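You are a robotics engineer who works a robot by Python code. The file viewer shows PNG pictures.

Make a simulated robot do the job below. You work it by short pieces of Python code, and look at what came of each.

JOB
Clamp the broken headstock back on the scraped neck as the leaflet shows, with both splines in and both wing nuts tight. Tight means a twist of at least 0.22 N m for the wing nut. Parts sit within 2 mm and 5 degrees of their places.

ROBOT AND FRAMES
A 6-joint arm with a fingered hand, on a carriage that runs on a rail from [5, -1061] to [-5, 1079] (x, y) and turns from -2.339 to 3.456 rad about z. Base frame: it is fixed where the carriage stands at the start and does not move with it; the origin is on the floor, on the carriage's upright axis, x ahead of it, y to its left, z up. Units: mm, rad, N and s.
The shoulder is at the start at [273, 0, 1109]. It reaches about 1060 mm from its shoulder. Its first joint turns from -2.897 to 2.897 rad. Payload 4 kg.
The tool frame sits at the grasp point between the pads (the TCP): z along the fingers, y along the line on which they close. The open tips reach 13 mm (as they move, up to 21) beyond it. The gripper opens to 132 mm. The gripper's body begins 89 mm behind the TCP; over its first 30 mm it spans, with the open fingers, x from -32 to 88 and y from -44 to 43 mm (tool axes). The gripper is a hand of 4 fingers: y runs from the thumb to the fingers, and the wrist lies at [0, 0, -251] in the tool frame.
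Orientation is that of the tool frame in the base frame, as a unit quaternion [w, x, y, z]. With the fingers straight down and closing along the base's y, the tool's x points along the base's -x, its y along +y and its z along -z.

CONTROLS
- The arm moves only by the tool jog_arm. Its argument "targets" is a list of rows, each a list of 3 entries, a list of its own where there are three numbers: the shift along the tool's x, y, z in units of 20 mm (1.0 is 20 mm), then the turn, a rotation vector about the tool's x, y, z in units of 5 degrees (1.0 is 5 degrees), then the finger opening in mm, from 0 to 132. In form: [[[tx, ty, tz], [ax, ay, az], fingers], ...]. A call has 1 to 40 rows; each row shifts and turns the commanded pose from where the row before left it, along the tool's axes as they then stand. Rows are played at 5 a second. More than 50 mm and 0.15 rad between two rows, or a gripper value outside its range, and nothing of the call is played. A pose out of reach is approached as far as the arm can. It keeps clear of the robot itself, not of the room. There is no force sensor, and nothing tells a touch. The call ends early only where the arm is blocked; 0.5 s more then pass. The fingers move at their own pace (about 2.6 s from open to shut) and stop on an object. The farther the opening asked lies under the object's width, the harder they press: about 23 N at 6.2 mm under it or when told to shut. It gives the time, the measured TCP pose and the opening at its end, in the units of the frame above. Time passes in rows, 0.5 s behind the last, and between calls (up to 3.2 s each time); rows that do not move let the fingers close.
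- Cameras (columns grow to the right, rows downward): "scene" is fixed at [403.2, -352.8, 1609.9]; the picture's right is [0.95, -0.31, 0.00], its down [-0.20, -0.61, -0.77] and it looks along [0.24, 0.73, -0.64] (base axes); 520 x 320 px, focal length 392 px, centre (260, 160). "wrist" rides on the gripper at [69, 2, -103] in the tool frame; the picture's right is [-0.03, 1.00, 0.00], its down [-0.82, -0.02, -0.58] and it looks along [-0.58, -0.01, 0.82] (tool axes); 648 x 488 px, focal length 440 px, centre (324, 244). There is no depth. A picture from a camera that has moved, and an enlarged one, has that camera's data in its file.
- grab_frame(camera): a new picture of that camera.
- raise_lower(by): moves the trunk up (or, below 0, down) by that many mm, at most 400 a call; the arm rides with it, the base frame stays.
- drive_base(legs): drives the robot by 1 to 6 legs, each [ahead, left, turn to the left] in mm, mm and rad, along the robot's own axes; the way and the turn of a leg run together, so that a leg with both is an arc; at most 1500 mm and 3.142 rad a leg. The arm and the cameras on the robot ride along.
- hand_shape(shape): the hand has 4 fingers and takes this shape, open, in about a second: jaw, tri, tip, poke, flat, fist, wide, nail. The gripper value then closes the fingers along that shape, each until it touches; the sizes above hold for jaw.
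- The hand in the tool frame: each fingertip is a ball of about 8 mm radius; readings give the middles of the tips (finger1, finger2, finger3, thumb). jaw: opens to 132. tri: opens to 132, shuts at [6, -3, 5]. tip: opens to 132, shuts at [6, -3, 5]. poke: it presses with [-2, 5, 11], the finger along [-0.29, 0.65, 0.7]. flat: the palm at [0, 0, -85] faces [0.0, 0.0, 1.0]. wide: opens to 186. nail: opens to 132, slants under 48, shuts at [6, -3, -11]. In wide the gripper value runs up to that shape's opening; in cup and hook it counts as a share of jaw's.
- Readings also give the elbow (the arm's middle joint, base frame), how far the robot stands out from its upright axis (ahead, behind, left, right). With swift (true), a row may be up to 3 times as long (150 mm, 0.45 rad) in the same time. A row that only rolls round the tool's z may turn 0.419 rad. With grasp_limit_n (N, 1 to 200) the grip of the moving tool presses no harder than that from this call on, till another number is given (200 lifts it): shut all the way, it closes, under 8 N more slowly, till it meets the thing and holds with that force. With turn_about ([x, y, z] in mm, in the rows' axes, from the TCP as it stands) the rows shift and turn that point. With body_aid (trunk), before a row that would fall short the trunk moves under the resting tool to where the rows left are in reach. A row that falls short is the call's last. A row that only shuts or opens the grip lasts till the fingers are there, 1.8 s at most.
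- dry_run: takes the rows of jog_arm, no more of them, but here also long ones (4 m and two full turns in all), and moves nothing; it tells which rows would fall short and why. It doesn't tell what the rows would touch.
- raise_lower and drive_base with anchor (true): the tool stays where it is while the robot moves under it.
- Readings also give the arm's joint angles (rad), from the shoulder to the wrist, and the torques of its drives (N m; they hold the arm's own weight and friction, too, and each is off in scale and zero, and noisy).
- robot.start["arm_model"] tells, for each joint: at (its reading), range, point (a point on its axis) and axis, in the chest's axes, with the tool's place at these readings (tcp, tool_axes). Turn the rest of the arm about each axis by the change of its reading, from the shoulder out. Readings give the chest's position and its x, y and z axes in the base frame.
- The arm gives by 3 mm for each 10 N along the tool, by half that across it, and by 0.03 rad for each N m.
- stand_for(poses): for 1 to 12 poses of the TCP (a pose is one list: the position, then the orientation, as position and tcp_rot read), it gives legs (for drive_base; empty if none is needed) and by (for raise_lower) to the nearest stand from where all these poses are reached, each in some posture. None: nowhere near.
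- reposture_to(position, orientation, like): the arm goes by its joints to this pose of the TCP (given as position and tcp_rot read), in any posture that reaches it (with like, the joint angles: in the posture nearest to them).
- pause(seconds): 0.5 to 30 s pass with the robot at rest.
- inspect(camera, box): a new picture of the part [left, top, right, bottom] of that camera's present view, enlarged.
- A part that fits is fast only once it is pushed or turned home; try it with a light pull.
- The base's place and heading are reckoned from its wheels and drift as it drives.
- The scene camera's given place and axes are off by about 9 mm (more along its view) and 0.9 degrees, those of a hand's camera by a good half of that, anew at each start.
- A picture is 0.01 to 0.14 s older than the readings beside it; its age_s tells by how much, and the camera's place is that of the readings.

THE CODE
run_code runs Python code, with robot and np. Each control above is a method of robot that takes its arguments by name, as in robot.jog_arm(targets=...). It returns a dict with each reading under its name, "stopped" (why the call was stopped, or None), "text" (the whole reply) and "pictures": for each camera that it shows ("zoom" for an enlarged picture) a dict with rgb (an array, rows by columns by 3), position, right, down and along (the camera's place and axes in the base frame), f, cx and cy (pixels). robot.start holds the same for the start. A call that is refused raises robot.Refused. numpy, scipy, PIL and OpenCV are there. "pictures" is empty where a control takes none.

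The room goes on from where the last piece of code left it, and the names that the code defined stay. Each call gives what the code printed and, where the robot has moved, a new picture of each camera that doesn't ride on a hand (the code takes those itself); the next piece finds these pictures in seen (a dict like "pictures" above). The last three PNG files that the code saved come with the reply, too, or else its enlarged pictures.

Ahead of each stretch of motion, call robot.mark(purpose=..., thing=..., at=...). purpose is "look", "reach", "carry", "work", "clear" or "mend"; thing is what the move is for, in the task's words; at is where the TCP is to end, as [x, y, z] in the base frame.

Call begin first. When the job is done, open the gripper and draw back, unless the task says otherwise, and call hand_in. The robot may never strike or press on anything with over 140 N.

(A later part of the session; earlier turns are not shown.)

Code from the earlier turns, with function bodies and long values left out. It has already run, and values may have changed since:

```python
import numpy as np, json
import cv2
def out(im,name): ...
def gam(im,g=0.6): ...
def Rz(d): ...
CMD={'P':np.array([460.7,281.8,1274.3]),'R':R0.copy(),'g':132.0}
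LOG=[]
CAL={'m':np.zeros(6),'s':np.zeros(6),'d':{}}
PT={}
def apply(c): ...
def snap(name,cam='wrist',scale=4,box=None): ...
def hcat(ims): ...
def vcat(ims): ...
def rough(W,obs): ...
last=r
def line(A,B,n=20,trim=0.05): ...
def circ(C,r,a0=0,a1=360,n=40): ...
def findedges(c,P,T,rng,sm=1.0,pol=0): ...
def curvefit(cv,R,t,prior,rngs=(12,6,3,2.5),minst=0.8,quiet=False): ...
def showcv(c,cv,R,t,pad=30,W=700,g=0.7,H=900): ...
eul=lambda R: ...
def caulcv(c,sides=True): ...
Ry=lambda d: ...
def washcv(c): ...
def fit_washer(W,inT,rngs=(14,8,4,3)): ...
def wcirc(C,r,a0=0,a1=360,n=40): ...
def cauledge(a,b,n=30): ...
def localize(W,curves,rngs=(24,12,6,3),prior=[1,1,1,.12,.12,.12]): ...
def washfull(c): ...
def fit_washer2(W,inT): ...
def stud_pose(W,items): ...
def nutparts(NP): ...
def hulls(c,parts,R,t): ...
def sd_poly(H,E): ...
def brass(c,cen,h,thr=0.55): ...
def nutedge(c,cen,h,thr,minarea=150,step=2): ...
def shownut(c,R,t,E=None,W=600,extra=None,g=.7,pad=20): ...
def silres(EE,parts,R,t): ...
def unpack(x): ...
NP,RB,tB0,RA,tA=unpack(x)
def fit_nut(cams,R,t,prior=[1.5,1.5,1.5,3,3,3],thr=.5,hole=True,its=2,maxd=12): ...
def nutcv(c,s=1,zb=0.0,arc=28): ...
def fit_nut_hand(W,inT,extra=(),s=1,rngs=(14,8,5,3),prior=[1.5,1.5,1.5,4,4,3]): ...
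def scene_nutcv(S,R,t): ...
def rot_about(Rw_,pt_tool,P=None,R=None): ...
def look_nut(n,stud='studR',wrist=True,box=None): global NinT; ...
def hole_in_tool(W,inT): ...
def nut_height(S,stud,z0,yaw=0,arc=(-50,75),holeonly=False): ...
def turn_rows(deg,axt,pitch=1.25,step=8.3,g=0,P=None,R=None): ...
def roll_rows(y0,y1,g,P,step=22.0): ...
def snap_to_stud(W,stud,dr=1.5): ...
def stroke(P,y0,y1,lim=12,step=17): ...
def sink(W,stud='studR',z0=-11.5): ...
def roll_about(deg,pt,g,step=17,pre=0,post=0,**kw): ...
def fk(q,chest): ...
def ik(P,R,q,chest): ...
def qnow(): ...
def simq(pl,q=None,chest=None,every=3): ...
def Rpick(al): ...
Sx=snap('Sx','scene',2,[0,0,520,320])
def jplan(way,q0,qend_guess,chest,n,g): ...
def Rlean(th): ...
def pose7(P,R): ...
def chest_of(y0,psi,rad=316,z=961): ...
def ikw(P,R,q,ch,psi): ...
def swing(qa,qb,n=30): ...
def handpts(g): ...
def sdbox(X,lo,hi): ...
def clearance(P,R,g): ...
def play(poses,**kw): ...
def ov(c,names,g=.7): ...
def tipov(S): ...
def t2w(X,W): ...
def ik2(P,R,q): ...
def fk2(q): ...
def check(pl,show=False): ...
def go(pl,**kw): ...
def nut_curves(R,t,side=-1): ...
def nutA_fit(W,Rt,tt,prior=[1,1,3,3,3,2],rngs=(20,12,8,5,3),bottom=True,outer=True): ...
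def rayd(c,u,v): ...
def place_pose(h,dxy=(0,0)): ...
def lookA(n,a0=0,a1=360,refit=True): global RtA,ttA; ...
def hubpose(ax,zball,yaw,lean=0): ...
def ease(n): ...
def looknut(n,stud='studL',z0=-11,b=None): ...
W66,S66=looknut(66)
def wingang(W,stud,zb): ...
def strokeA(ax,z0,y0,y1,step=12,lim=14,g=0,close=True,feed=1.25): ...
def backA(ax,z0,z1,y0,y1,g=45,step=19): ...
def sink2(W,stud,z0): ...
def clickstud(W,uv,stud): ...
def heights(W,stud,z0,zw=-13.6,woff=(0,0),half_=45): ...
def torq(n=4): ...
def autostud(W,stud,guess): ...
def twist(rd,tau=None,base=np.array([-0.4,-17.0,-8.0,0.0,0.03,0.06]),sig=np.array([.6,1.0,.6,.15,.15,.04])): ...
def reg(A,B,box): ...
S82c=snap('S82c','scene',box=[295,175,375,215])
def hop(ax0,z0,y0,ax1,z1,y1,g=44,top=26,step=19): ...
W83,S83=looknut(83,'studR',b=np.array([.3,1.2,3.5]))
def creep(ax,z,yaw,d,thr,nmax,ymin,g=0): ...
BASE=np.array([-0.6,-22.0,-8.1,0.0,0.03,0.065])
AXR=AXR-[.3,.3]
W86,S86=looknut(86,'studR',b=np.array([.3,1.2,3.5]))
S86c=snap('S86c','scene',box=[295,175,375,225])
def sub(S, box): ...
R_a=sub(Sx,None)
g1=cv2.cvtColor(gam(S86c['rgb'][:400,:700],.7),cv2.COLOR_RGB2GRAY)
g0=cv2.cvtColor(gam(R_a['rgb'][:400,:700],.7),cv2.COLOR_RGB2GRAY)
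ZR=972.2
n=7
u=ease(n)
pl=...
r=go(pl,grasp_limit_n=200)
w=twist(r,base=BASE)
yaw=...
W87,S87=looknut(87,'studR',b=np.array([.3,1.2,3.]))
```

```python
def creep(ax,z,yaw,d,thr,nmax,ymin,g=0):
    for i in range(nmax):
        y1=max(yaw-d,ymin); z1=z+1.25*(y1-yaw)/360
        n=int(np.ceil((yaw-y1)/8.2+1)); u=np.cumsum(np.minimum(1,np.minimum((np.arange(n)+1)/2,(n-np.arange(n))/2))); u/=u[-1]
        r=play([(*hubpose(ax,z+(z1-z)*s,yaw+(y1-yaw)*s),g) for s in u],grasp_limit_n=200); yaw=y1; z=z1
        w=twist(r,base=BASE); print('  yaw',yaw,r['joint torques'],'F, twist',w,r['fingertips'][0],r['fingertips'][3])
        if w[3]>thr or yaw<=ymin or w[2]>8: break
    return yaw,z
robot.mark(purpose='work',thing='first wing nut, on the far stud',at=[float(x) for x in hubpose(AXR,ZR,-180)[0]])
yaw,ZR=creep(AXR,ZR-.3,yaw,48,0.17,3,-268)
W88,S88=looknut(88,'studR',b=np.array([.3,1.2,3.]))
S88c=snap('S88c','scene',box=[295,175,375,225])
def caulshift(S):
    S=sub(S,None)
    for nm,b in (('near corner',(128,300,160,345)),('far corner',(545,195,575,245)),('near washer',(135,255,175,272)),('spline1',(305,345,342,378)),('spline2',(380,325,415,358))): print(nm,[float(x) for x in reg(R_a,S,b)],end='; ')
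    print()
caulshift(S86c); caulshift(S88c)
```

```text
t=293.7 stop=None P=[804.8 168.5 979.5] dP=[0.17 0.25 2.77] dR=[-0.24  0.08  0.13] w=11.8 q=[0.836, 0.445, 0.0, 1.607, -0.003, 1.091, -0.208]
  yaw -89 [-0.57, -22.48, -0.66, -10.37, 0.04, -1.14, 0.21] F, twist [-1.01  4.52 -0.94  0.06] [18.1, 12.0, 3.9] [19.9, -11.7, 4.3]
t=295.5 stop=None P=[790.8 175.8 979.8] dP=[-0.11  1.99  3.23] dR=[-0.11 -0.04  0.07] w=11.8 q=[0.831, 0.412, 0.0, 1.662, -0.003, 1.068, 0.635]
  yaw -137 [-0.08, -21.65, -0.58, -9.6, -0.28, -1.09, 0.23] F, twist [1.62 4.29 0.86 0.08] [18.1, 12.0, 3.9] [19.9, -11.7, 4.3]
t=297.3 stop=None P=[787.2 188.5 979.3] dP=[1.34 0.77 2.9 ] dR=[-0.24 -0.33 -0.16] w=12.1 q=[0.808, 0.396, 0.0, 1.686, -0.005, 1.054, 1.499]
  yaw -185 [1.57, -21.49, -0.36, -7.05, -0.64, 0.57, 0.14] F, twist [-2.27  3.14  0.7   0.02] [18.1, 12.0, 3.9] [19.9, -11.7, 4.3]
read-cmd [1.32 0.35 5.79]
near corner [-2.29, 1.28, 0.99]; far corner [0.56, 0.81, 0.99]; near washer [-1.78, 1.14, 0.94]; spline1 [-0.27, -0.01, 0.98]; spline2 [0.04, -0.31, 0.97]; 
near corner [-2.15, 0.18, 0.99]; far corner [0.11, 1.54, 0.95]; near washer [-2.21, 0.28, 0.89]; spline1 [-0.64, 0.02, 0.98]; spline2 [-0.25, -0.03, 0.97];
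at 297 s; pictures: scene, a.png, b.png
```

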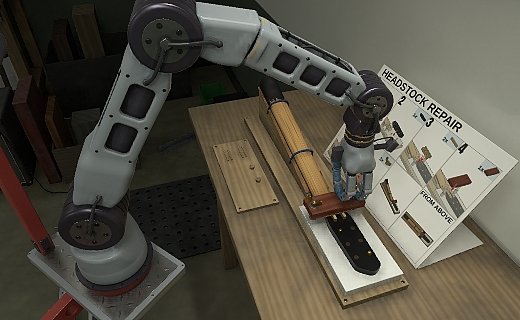

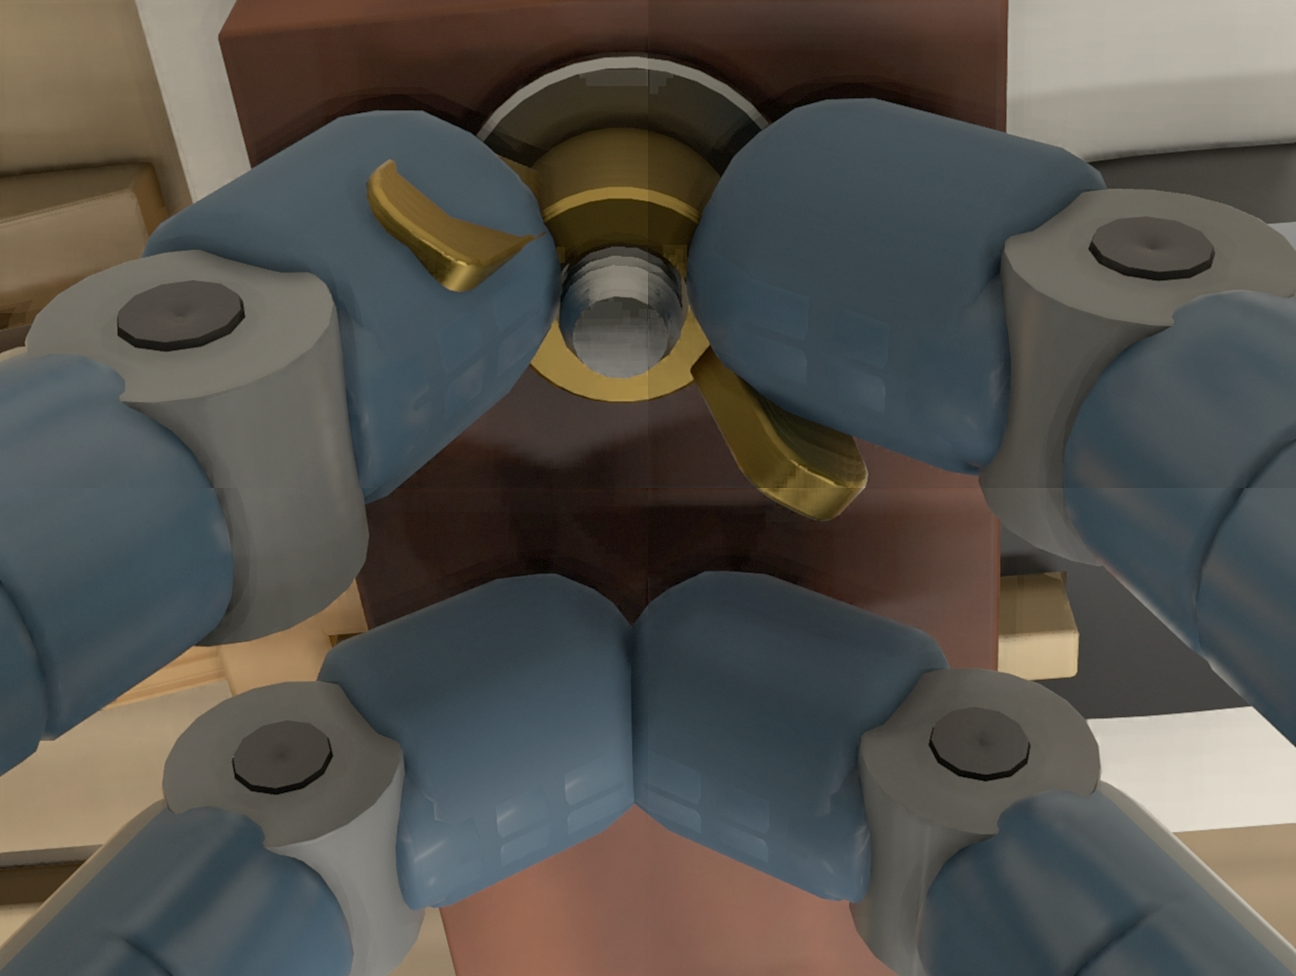

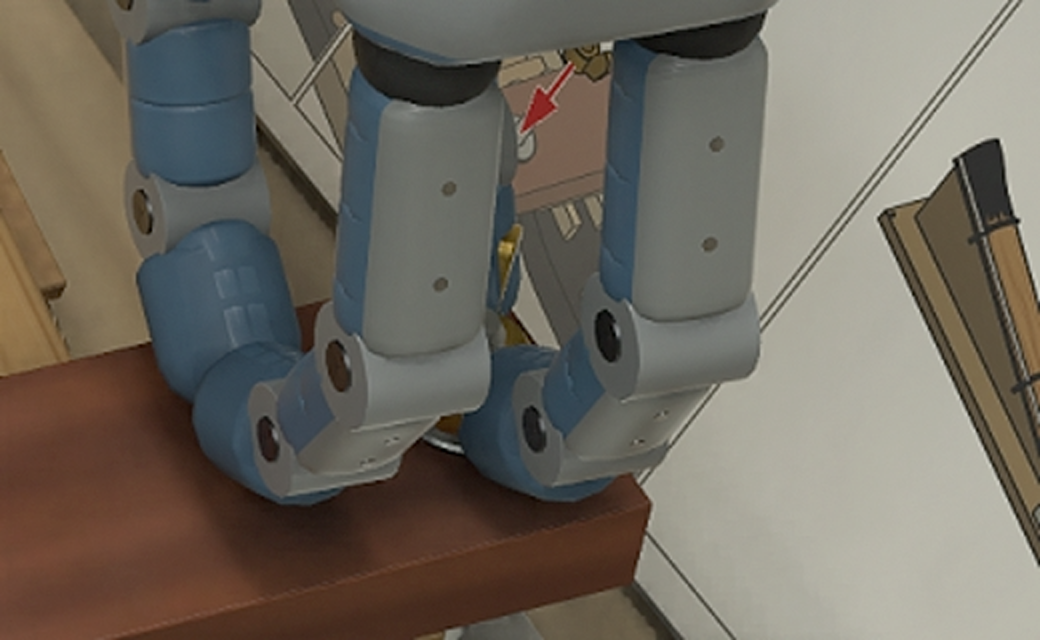

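```python
print(clickstud(W86,(630,293),'studR'),clickstud(W87,(634,310),'studR'),clickstud(W88,(621,337),'studR'))
ims=[heights(W,'studR',z0,zw=-14,woff=(0.4,0)) for W,z0 in ((W83,-12.8),(W86,-13.9),(W87,-14.3),(W88,-14.7))]
out(vcat([hcat(ims[:2]),hcat(ims[2:])]),'a.png')
A_=[sub(S,None)['rgb'][140:290,90:240] for S in (S86c,S88c)]
out(cv2.resize(gam(hcat(A_),.7),None,fx=4.5,fy=4.5,interpolation=cv2.INTER_CUBIC),'b.png')
```

```text
2.950113574274984 2.936111697358397 2.9151987319532666
W83 nut bottom -12.58 washer -13.82 stud in tool [18.95 -0.19  1.24]
W86 nut bottom -13.62 washer -14.76 stud in tool [18.97 -0.01 -0.12]
W87 nut bottom -14.11 washer -14.1 stud in tool [19.24  0.22 -2.65]
W88 nut bottom -14.53 washer -13.83 stud in tool [17.76 -0.65 -3.38]
at 297 s; pictures: a.png, b.png
```

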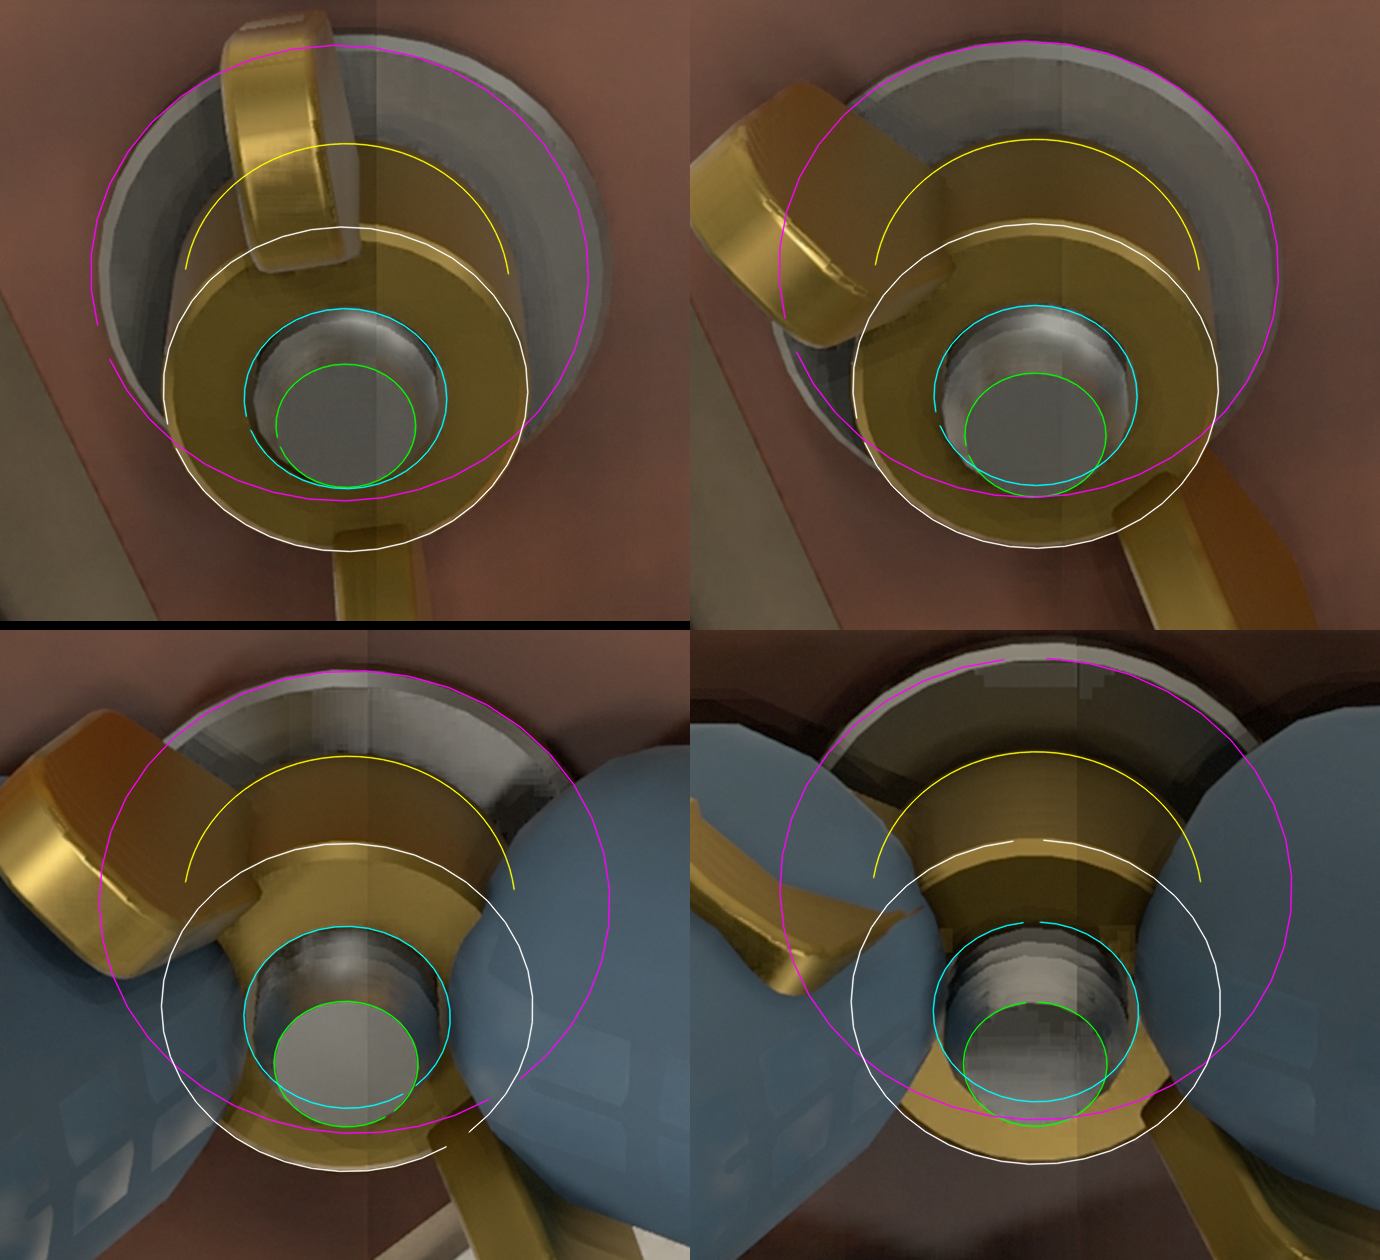

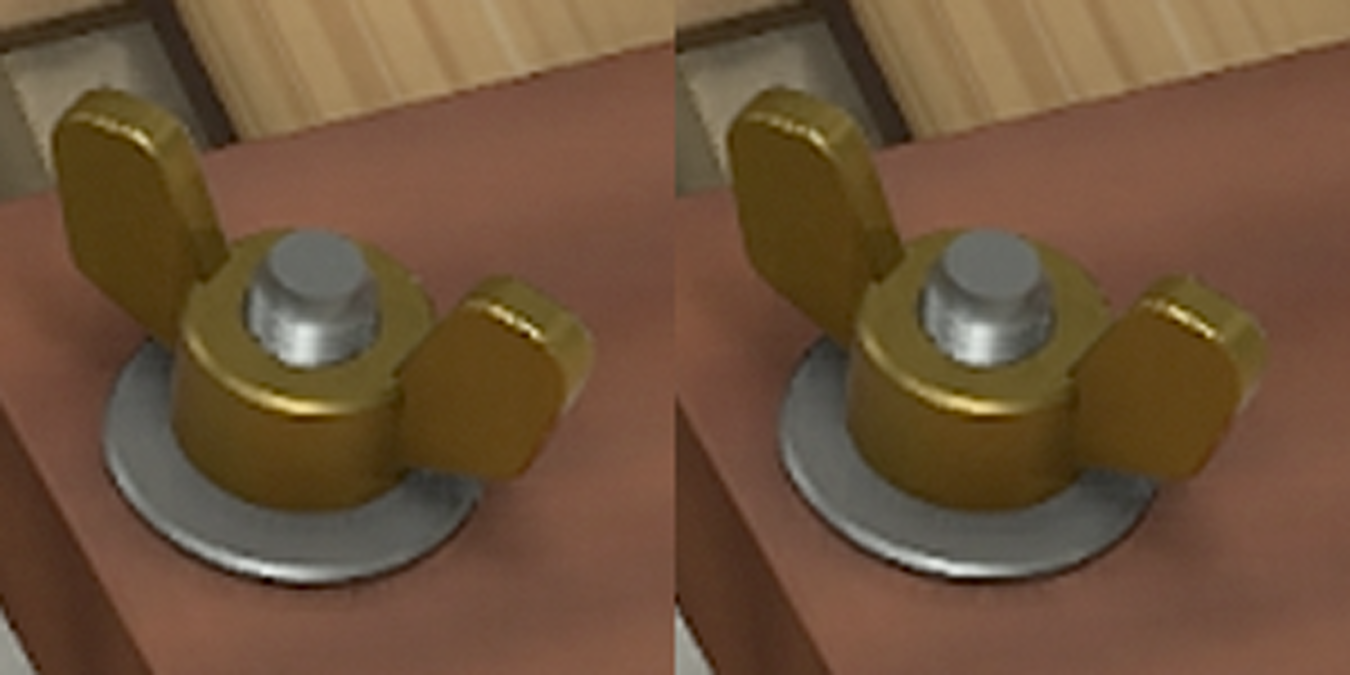

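```python
robot.mark(purpose='work',thing='first wing nut, on the far stud',at=[float(x) for x in hubpose(AXR,ZR,-268)[0]])
AXR=AXR+[.3,.2]
yaw,ZR=creep(AXR,ZR,yaw,42,0.2,2,-268)
W89,S89=looknut(89,'studR',b=np.array([.3,1.2,3.]))
S89c=snap('S89c','scene',box=[295,175,375,225]); caulshift(S89c)
```

```text
t=299.0 stop=None P=[793.5 199.1 980. ] dP=[ 1.82 -0.65  3.75] dR=[-0.3  -0.12 -0.03] w=11.5 q=[0.787, 0.407, 0.0, 1.672, -0.003, 1.061, 2.25]
  yaw -227 [-0.39, -21.91, -0.56, -9.03, 0.25, 0.47, 0.23] F, twist [-1.47  0.5  -2.14  0.16] [18.1, 12.0, 3.9] [18.3, -11.2, 3.9]
t=301.4 stop=None P=[804.2 205.5 980.2] dP=[0.82 0.68 4.09] dR=[-0.09  0.24  0.11] w=11.3 q=[0.775, 0.429, 0.0, 1.634, 0.0, 1.08, 2.976]
  yaw -268 [1.15, -23.34, -0.44, -9.19, -0.6, 0.0, 0.06] F, twist [ 2.67  0.31 -2.62 -0.01] [18.1, 12.0, 3.9] [18.3, -11.2, 3.9]
read-cmd [ 0.71 -0.89  5.16]
near corner [-1.89, -0.24, 0.99]; far corner [0.23, 1.82, 0.97]; near washer [-1.31, 0.19, 0.93]; spline1 [-0.68, -0.04, 0.98]; spline2 [-0.32, -0.03, 0.97];
at 301 s; pictures: scene, a.png, b.png
```

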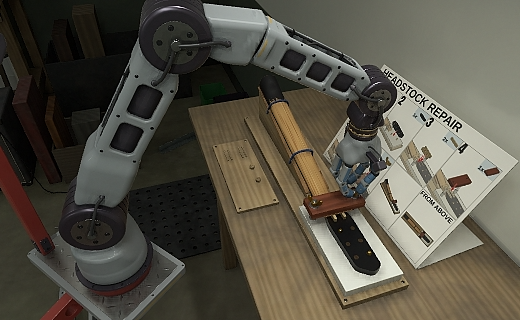

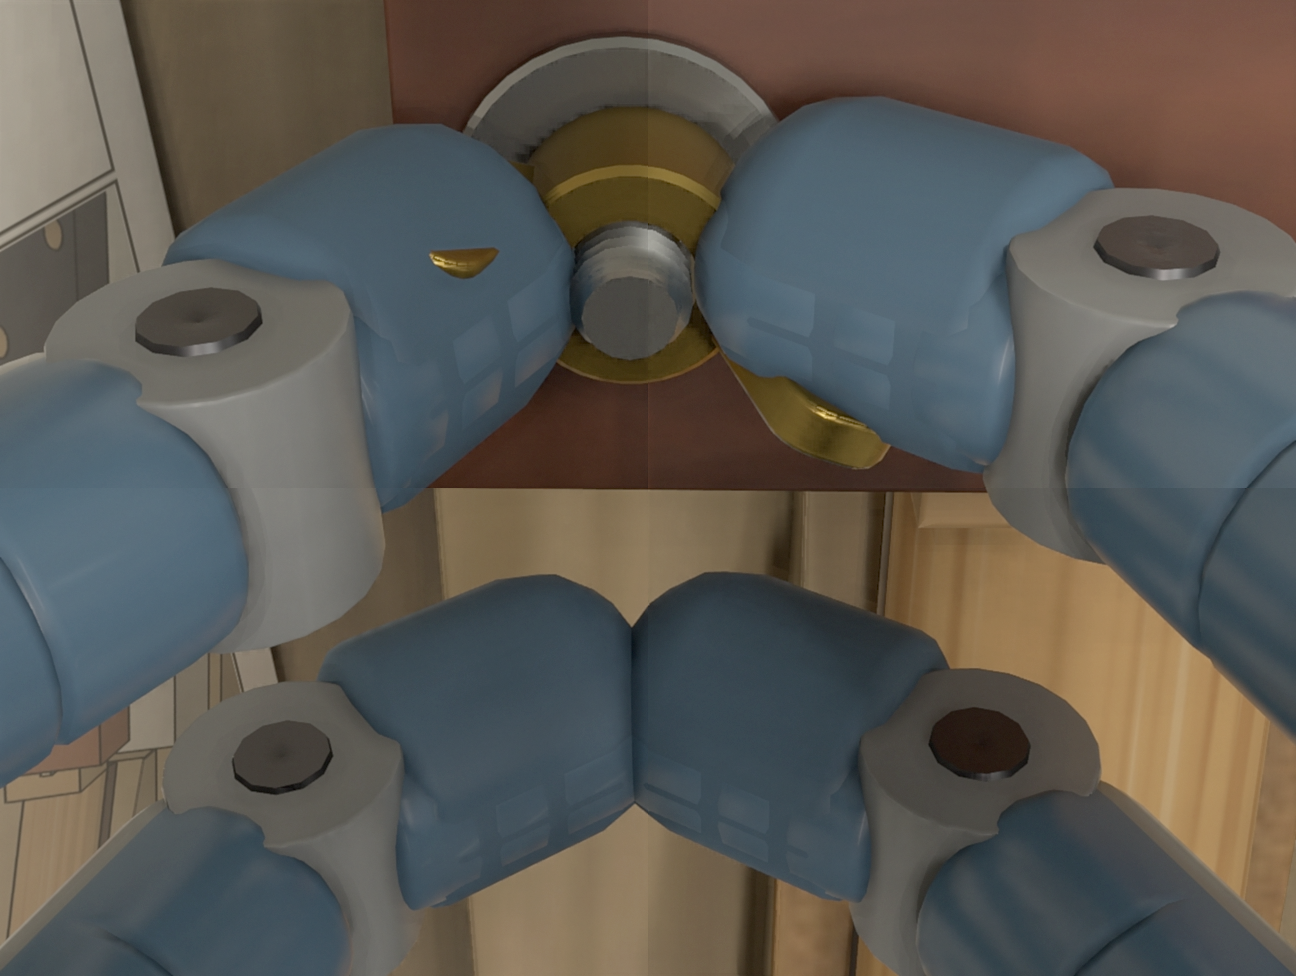

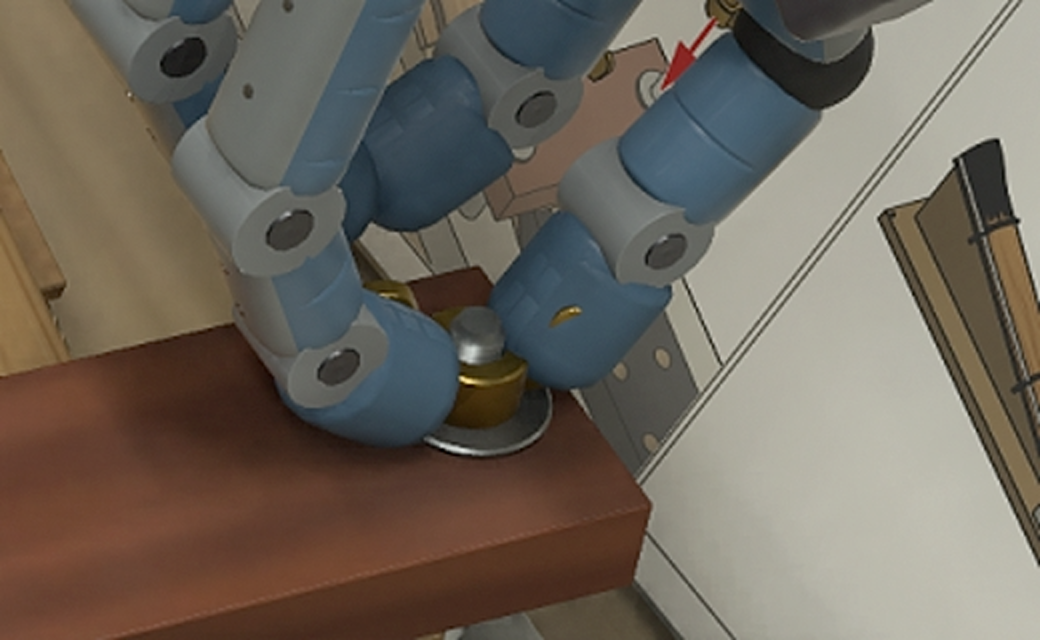

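```python
def avg(n=6):
    T=[last['joint torques']]+[robot.pause(seconds=0.5)['joint torques'] for i in range(n)]
    T=np.array(T); print('tau',T.mean(0),'sd',T.std(0,ddof=1),'t7',T[:,6],'F, twist',twist(last,T.mean(0),base=BASE)); return T
T=avg(6)
W90=snap('W90',box=[162,122,486,366]); out(cv2.resize(hcat([gam(W89['rgb'],.7),gam(W90['rgb'],.7)]),None,fx=.55,fy=.55,interpolation=cv2.INTER_AREA),'a.png')
fr=[l[3]['joint torques'][6] for l in LOG if l[2]>=30 and abs(l[1][2,2]+1)<1e-3]; print(len(fr),np.mean(fr),np.std(fr))
```

```text
tau [  1.13 -23.43  -0.4   -9.27  -0.7   -0.01   0.11] sd [0.1  0.07 0.14 0.12 0.05 0.02 0.03] t7 [0.06 0.11 0.15 0.1  0.15 0.11 0.11] F, twist [ 2.98  0.31 -2.83  0.04]
35 0.04885714285714286 0.04546718933607452
at 304 s; pictures: scene, a.png
```

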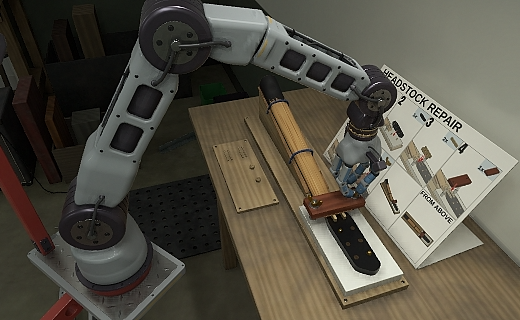

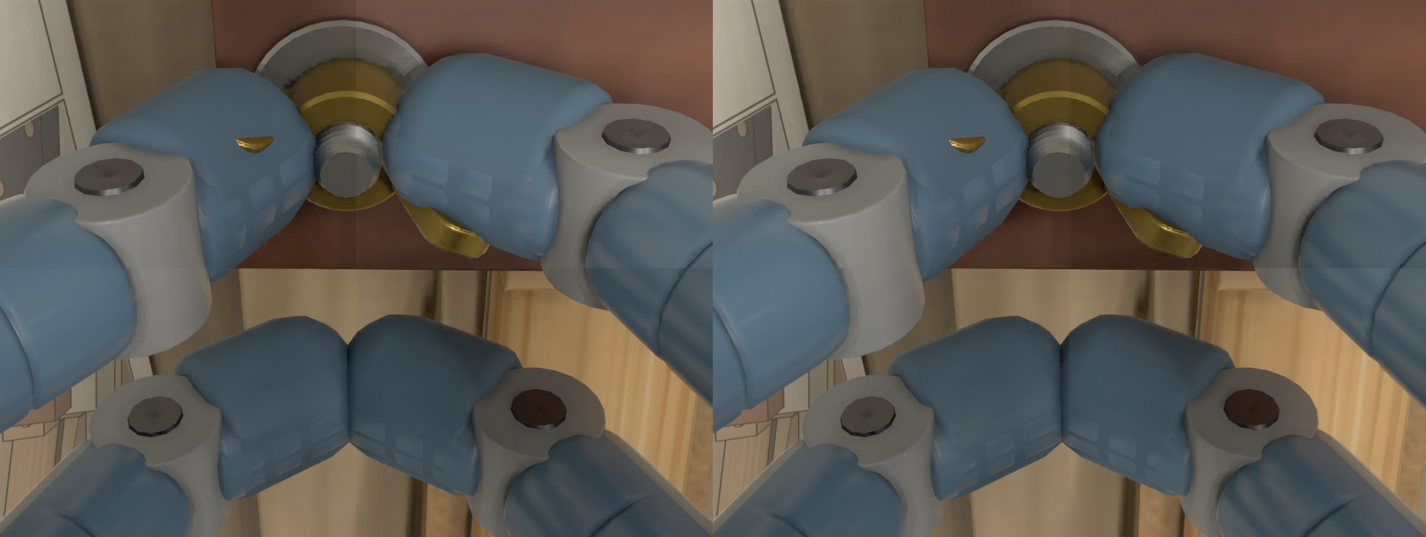

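```python
robot.mark(purpose='work',thing='first wing nut, on the far stud',at=[float(x) for x in hubpose(AXR,976.8,-58)[0]])
n=13; u=ease(n)
pl=[(*hubpose(AXR,ZR+.5,-266),20),(*hubpose(AXR,973.5,-262),44),(*hubpose(AXR,974.5,-260),44)]+[(*hubpose(AXR,974.5+2.3*min(1,2*s),-260+202*s),44) for s in u]
r=go(pl,swift=True); print(r['joint torques'],r['fingertips']); yaw=-58; ZR=976.8
W91,S91=looknut(91,'studR',b=np.array([.3,1.2,3.5]))
T=avg(3)
```

```text
t=308.2 stop=None P=[814.5 172.8 987.1] dP=[0.29 1.43 5.3 ] dR=[0.   0.   0.26] w=44.3 q=[0.829, 0.459, 0.0, 1.567, 0.0, 1.114, -0.747]
[-0.63, -23.11, -0.39, -8.35, -0.08, -0.03, 0.08] [[18.7, 31.0, 4.7], [-17.6, 29.9, 4.8], [-17.5, -28.6, 4.6], [18.9, -29.3, 5.1]]
read-cmd [ 1.69 -0.12  6.36]
tau [ -0.6  -22.7   -0.5   -8.34  -0.04   0.03   0.07] sd [0.17 0.32 0.24 0.08 0.03 0.04 0.02] t7 [0.08 0.08 0.05 0.06] F, twist [-0.13 -0.09 -0.93  0.  ]
at 310 s; pictures: scene, a.png, b.png
```

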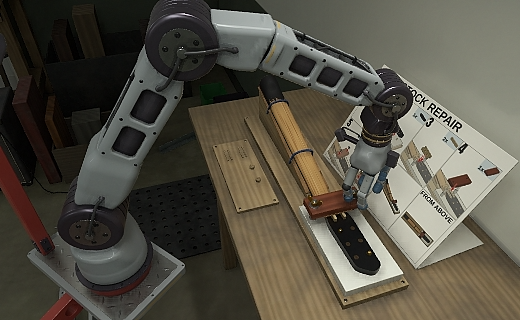

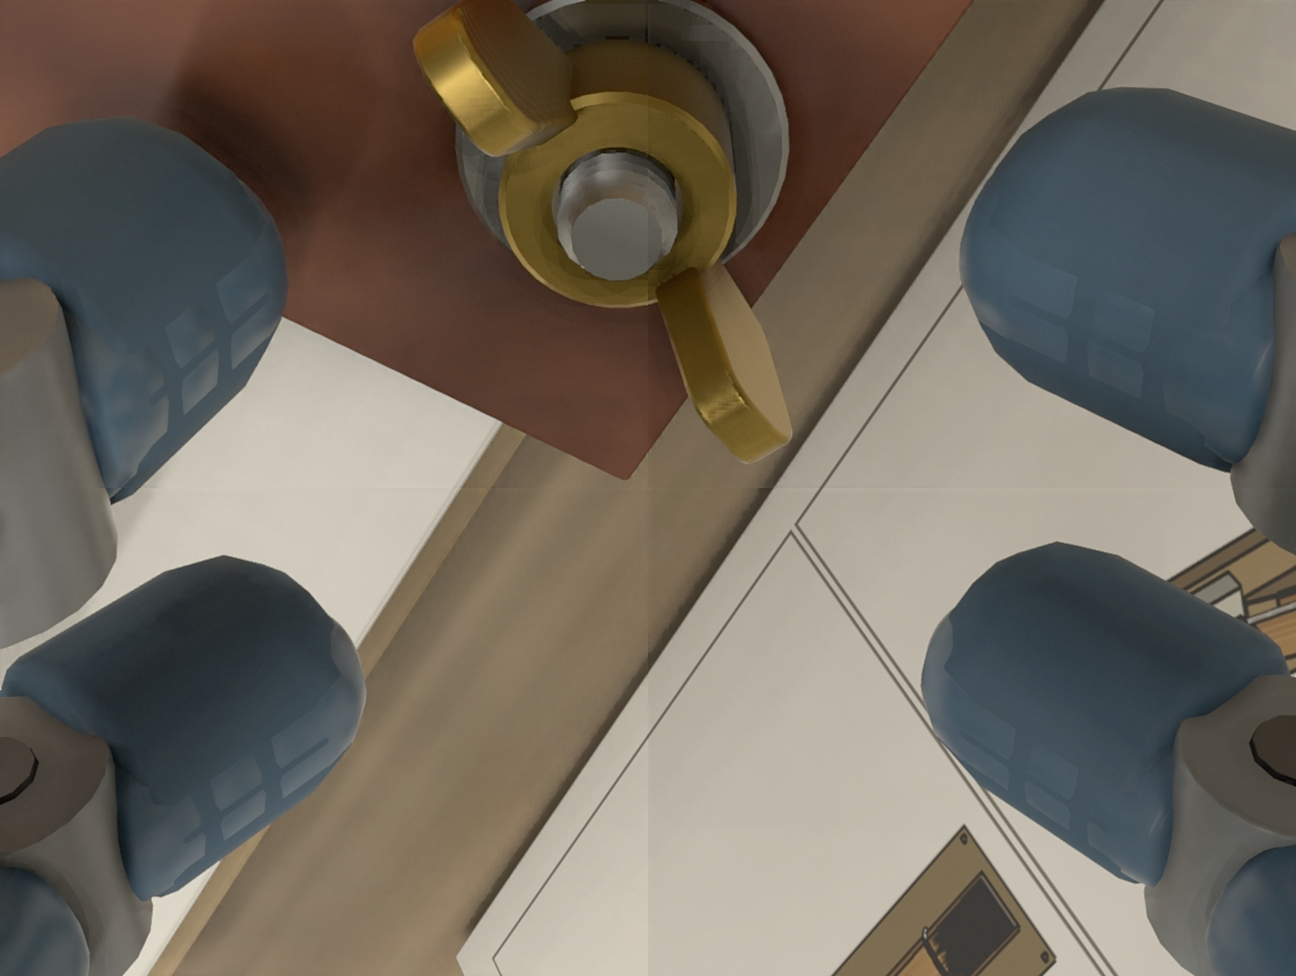

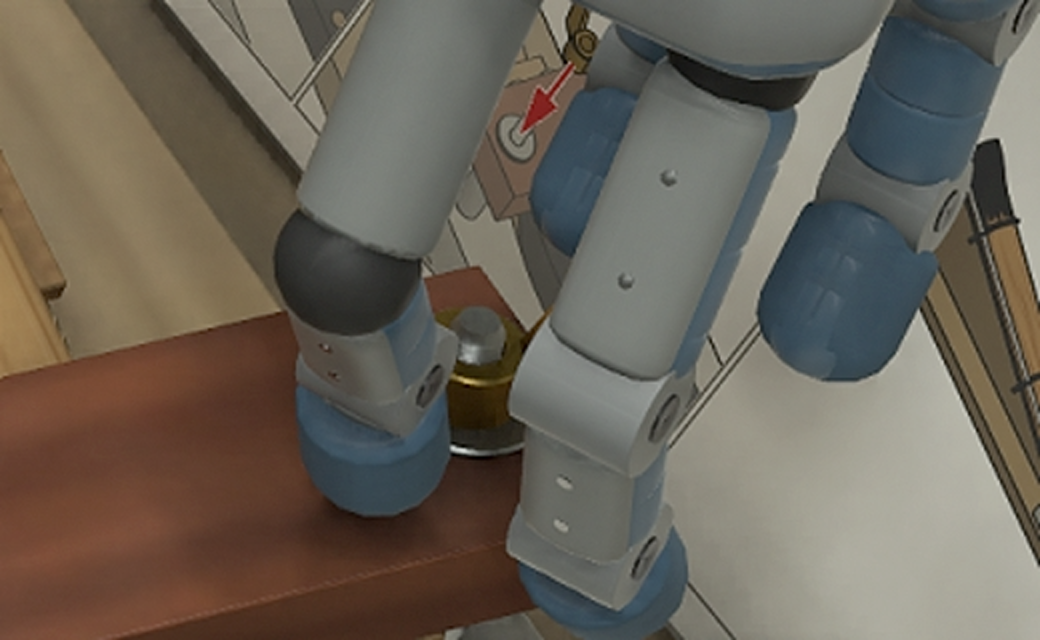

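```python
def locnut(W,stud,uv,az,z0,bz):
    C=PT[stud]; dd=np.r_[CMD['P']+[.3,1.2,bz]-W['TP'],0,0,0]; CAL['d'][W['name']]=dd; apply(W); clickstud(W,uv,stud)
    H=NP['H']; v=W['position']-C; a=np.degrees(np.arctan2(v[1],v[0]))
    for it in range(2):
        cv=[(W,circ((0,0,H-.45),7.83,a+65,a+115,14)),(W,circ((0,0,H-.45),7.83,a-115,a-65,14)),(W,circ((0,0,H-.2),7.7,a+150,a+190,12)),(W,circ((0,0,H),4.35,a-60,a+60,24))]
        _,tn=curvefit(cv,np.eye(3),C+[0,0,z0],[.02,.02,1,.02,.02,.01],rngs=(5,3),quiet=True,minst=.4); z0=tn[2]-C[2]
        cvs=[circ(tn+[0,0,H-.45],7.83,a+65,a+115,24),circ(tn+[0,0,H-.45],7.83,a-115,a-65,24),circ(C,2.95),circ(tn+[0,0,H],4.35,a-60,a+60,24)]
        localize(W,cvs,rngs=(5,3,2.5),prior=[1.5,1.5,1.5,.02,.02,.02])
    az=wingang(W,stud,z0)[0] if az is None else az
    print('nut bottom',z0,'wings',az,'stud in tool',W['tR'].T@(C-W['tP']))
    return shownut(W,Rz(az),C+[0,0,z0],W=700,pad=30,extra=[circ(C,2.95)[0]])
out(locnut(W91,'studR',(616,239),None,-14.8,4.8),'a.png')
```

```text
curves [(24, 0.3, 0.3), (24, 0.1, 0.3), (40, -0.5, 0.6), (24, -0.2, 0.2)] shift [-0.09  0.16  0.39] [ 0. -0. -0.]
true-cmd [ 1.76 -0.77  4.41] [-0.11 -0.07  0.26]
curves [(24, 0.2, 0.2), (24, 0.2, 0.2), (40, -0.5, 0.5), (24, -0.2, 0.3)] shift [-0.01  0.01  0.04] [ 0. -0. -0.]
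true-cmd [ 1.77 -0.78  4.37] [-0.11 -0.07  0.26]
nut bottom -14.80061557323495 wings 154.0 stud in tool [21.01 -0.84  3.3 ]
at 310 s; pictures: a.png
```

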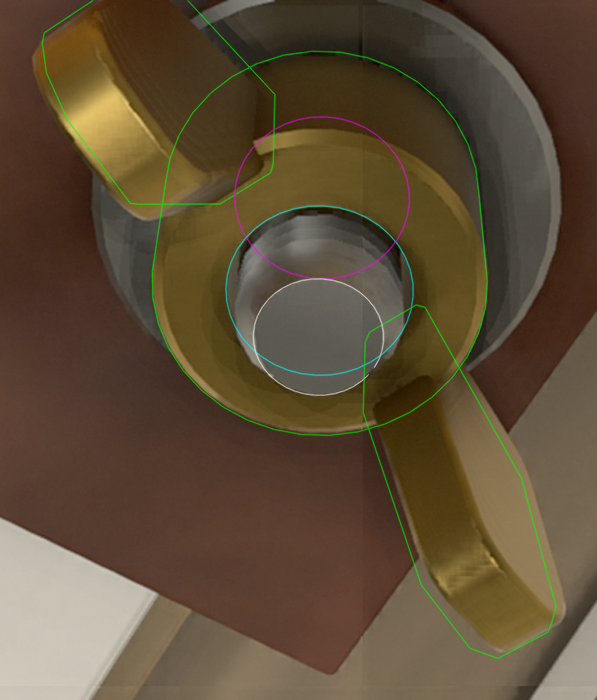

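```python
AXR=AXR+CMD['R'][:2,:2]@np.array([2.3,-0.5]); ZR=975.9
BASE=np.array([-0.6,-22.3,-8.3,-0.02,0.03,0.05])
robot.mark(purpose='work',thing='first wing nut, on the far stud',at=[float(x) for x in hubpose(AXR,ZR,-118)[0]])
n=10; u=ease(n)
pl=[(*hubpose(AXR,ZR,-58),17)]*3+[(*hubpose(AXR,ZR,-58-60*s),17) for s in u]
r=go(pl,grasp_limit_n=200); yaw=-118; print(r['fingertips'])
W92,S92=looknut(92,'studR',b=np.array([1.5,-.5,4.4]))
T=avg(3)
```

```text
t=312.8 stop=None P=[795.4 171.4 986.3] dP=[ 1.01 -0.72  5.4 ] dR=[-0.31  0.08  0.52] w=17.1 q=[0.834, 0.417, 0.0, 1.637, -0.003, 1.089, 0.291]
[[17.6, 17.7, 6.1], [-18.2, 15.5, 5.0], [-18.3, -16.1, 5.3], [17.9, -18.2, 6.1]]
read-cmd [ 1.8  -0.84  6.84]
tau [ -0.64 -21.61  -0.5   -8.52   0.22   0.05   0.32] sd [0.25 0.44 0.09 0.24 0.06 0.05 0.03] t7 [0.36 0.3  0.33 0.29] F, twist [ 0.55 -0.08  0.29  0.27]
at 314 s; pictures: scene, a.png, b.png
```

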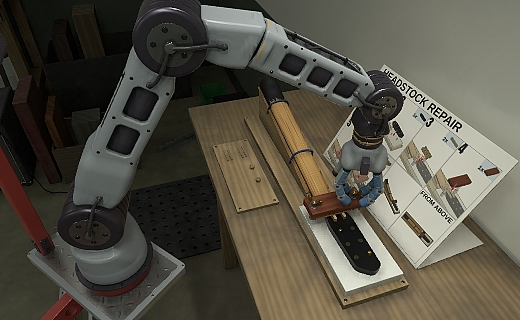

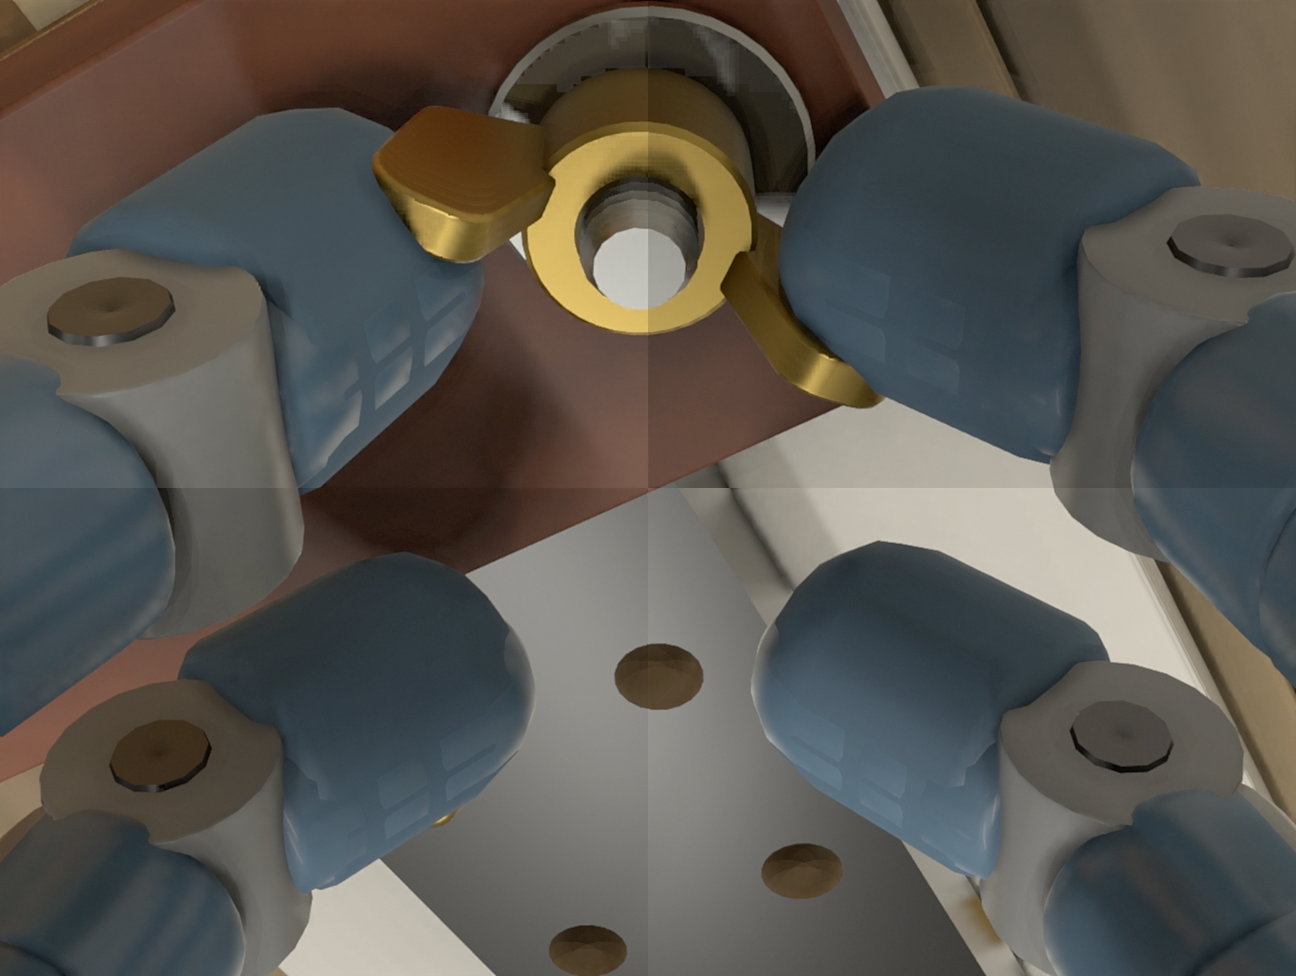

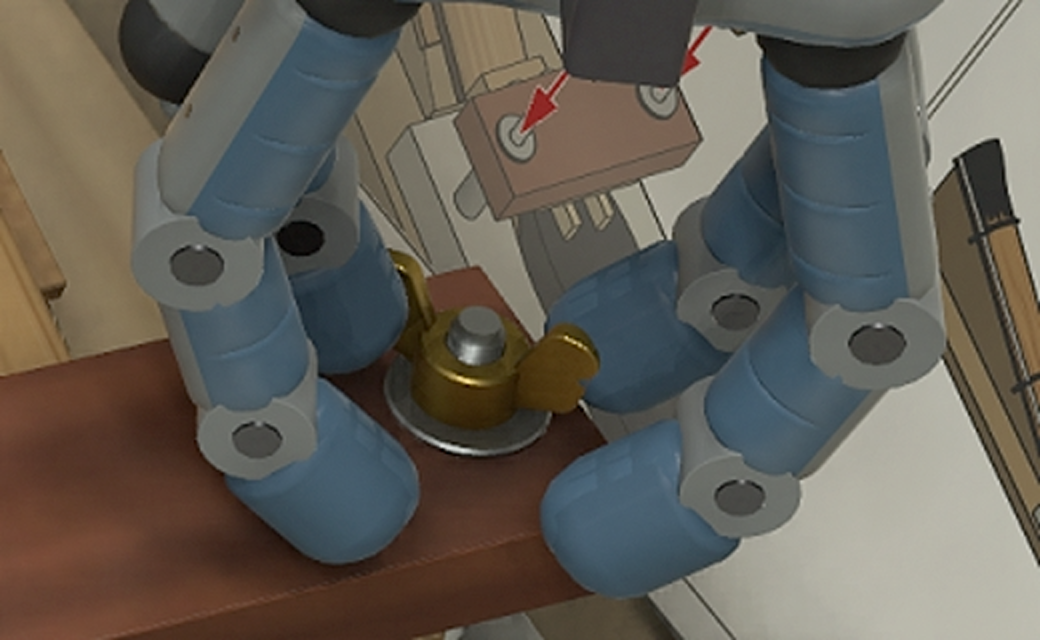

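```python
robot.mark(purpose='work',thing='first wing nut, on the far stud',at=[float(x) for x in hubpose(AXR,ZR,-123)[0]])
r=play([(*hubpose(AXR,ZR,-120.5),17),(*hubpose(AXR,ZR,-123),17)]); yaw=-123; print(r['fingertips'])
W93,S93=looknut(93,'studR',b=np.array([1.5,-.5,4.4]))
T=avg(3)
for W,uv in ((W92,(639,268)),(W93,(639,268))):
    clickstud(W,uv,'studR'); print(wingang(W,'studR',-14.9))
out(cv2.resize(hcat([gam(S92['rgb'][100:240,170:320],.7),gam(S93['rgb'][100:240,170:320],.7)]),None,fx=4,fy=4,interpolation=cv2.INTER_CUBIC),'b.png')
```

```text
t=315.2 stop=None P=[793.5 173.7 986.1] dP=[0.49 0.8  5.2 ] dR=[-0.26  0.25  0.64] w=17.2 q=[0.833, 0.415, 0.0, 1.639, -0.003, 1.089, 0.377]
[[18.2, 18.1, 4.5], [-18.2, 15.5, 5.0], [-18.3, -16.1, 5.3], [16.6, -17.3, 5.2]]
read-cmd [0.59 0.32 7.8 ]
tau [ -0.27 -21.93  -0.56  -8.47   0.35  -0.03   0.54] sd [0.37 0.31 0.12 0.26 0.1  0.03 0.07] t7 [0.46 0.51 0.58 0.61] F, twist [0.59 0.08 0.2  0.49]
(121.0, np.float64(58.42295006409765))
(119.0, np.float64(61.30691042042474))
at 317 s; pictures: scene, a.png, b.png
```

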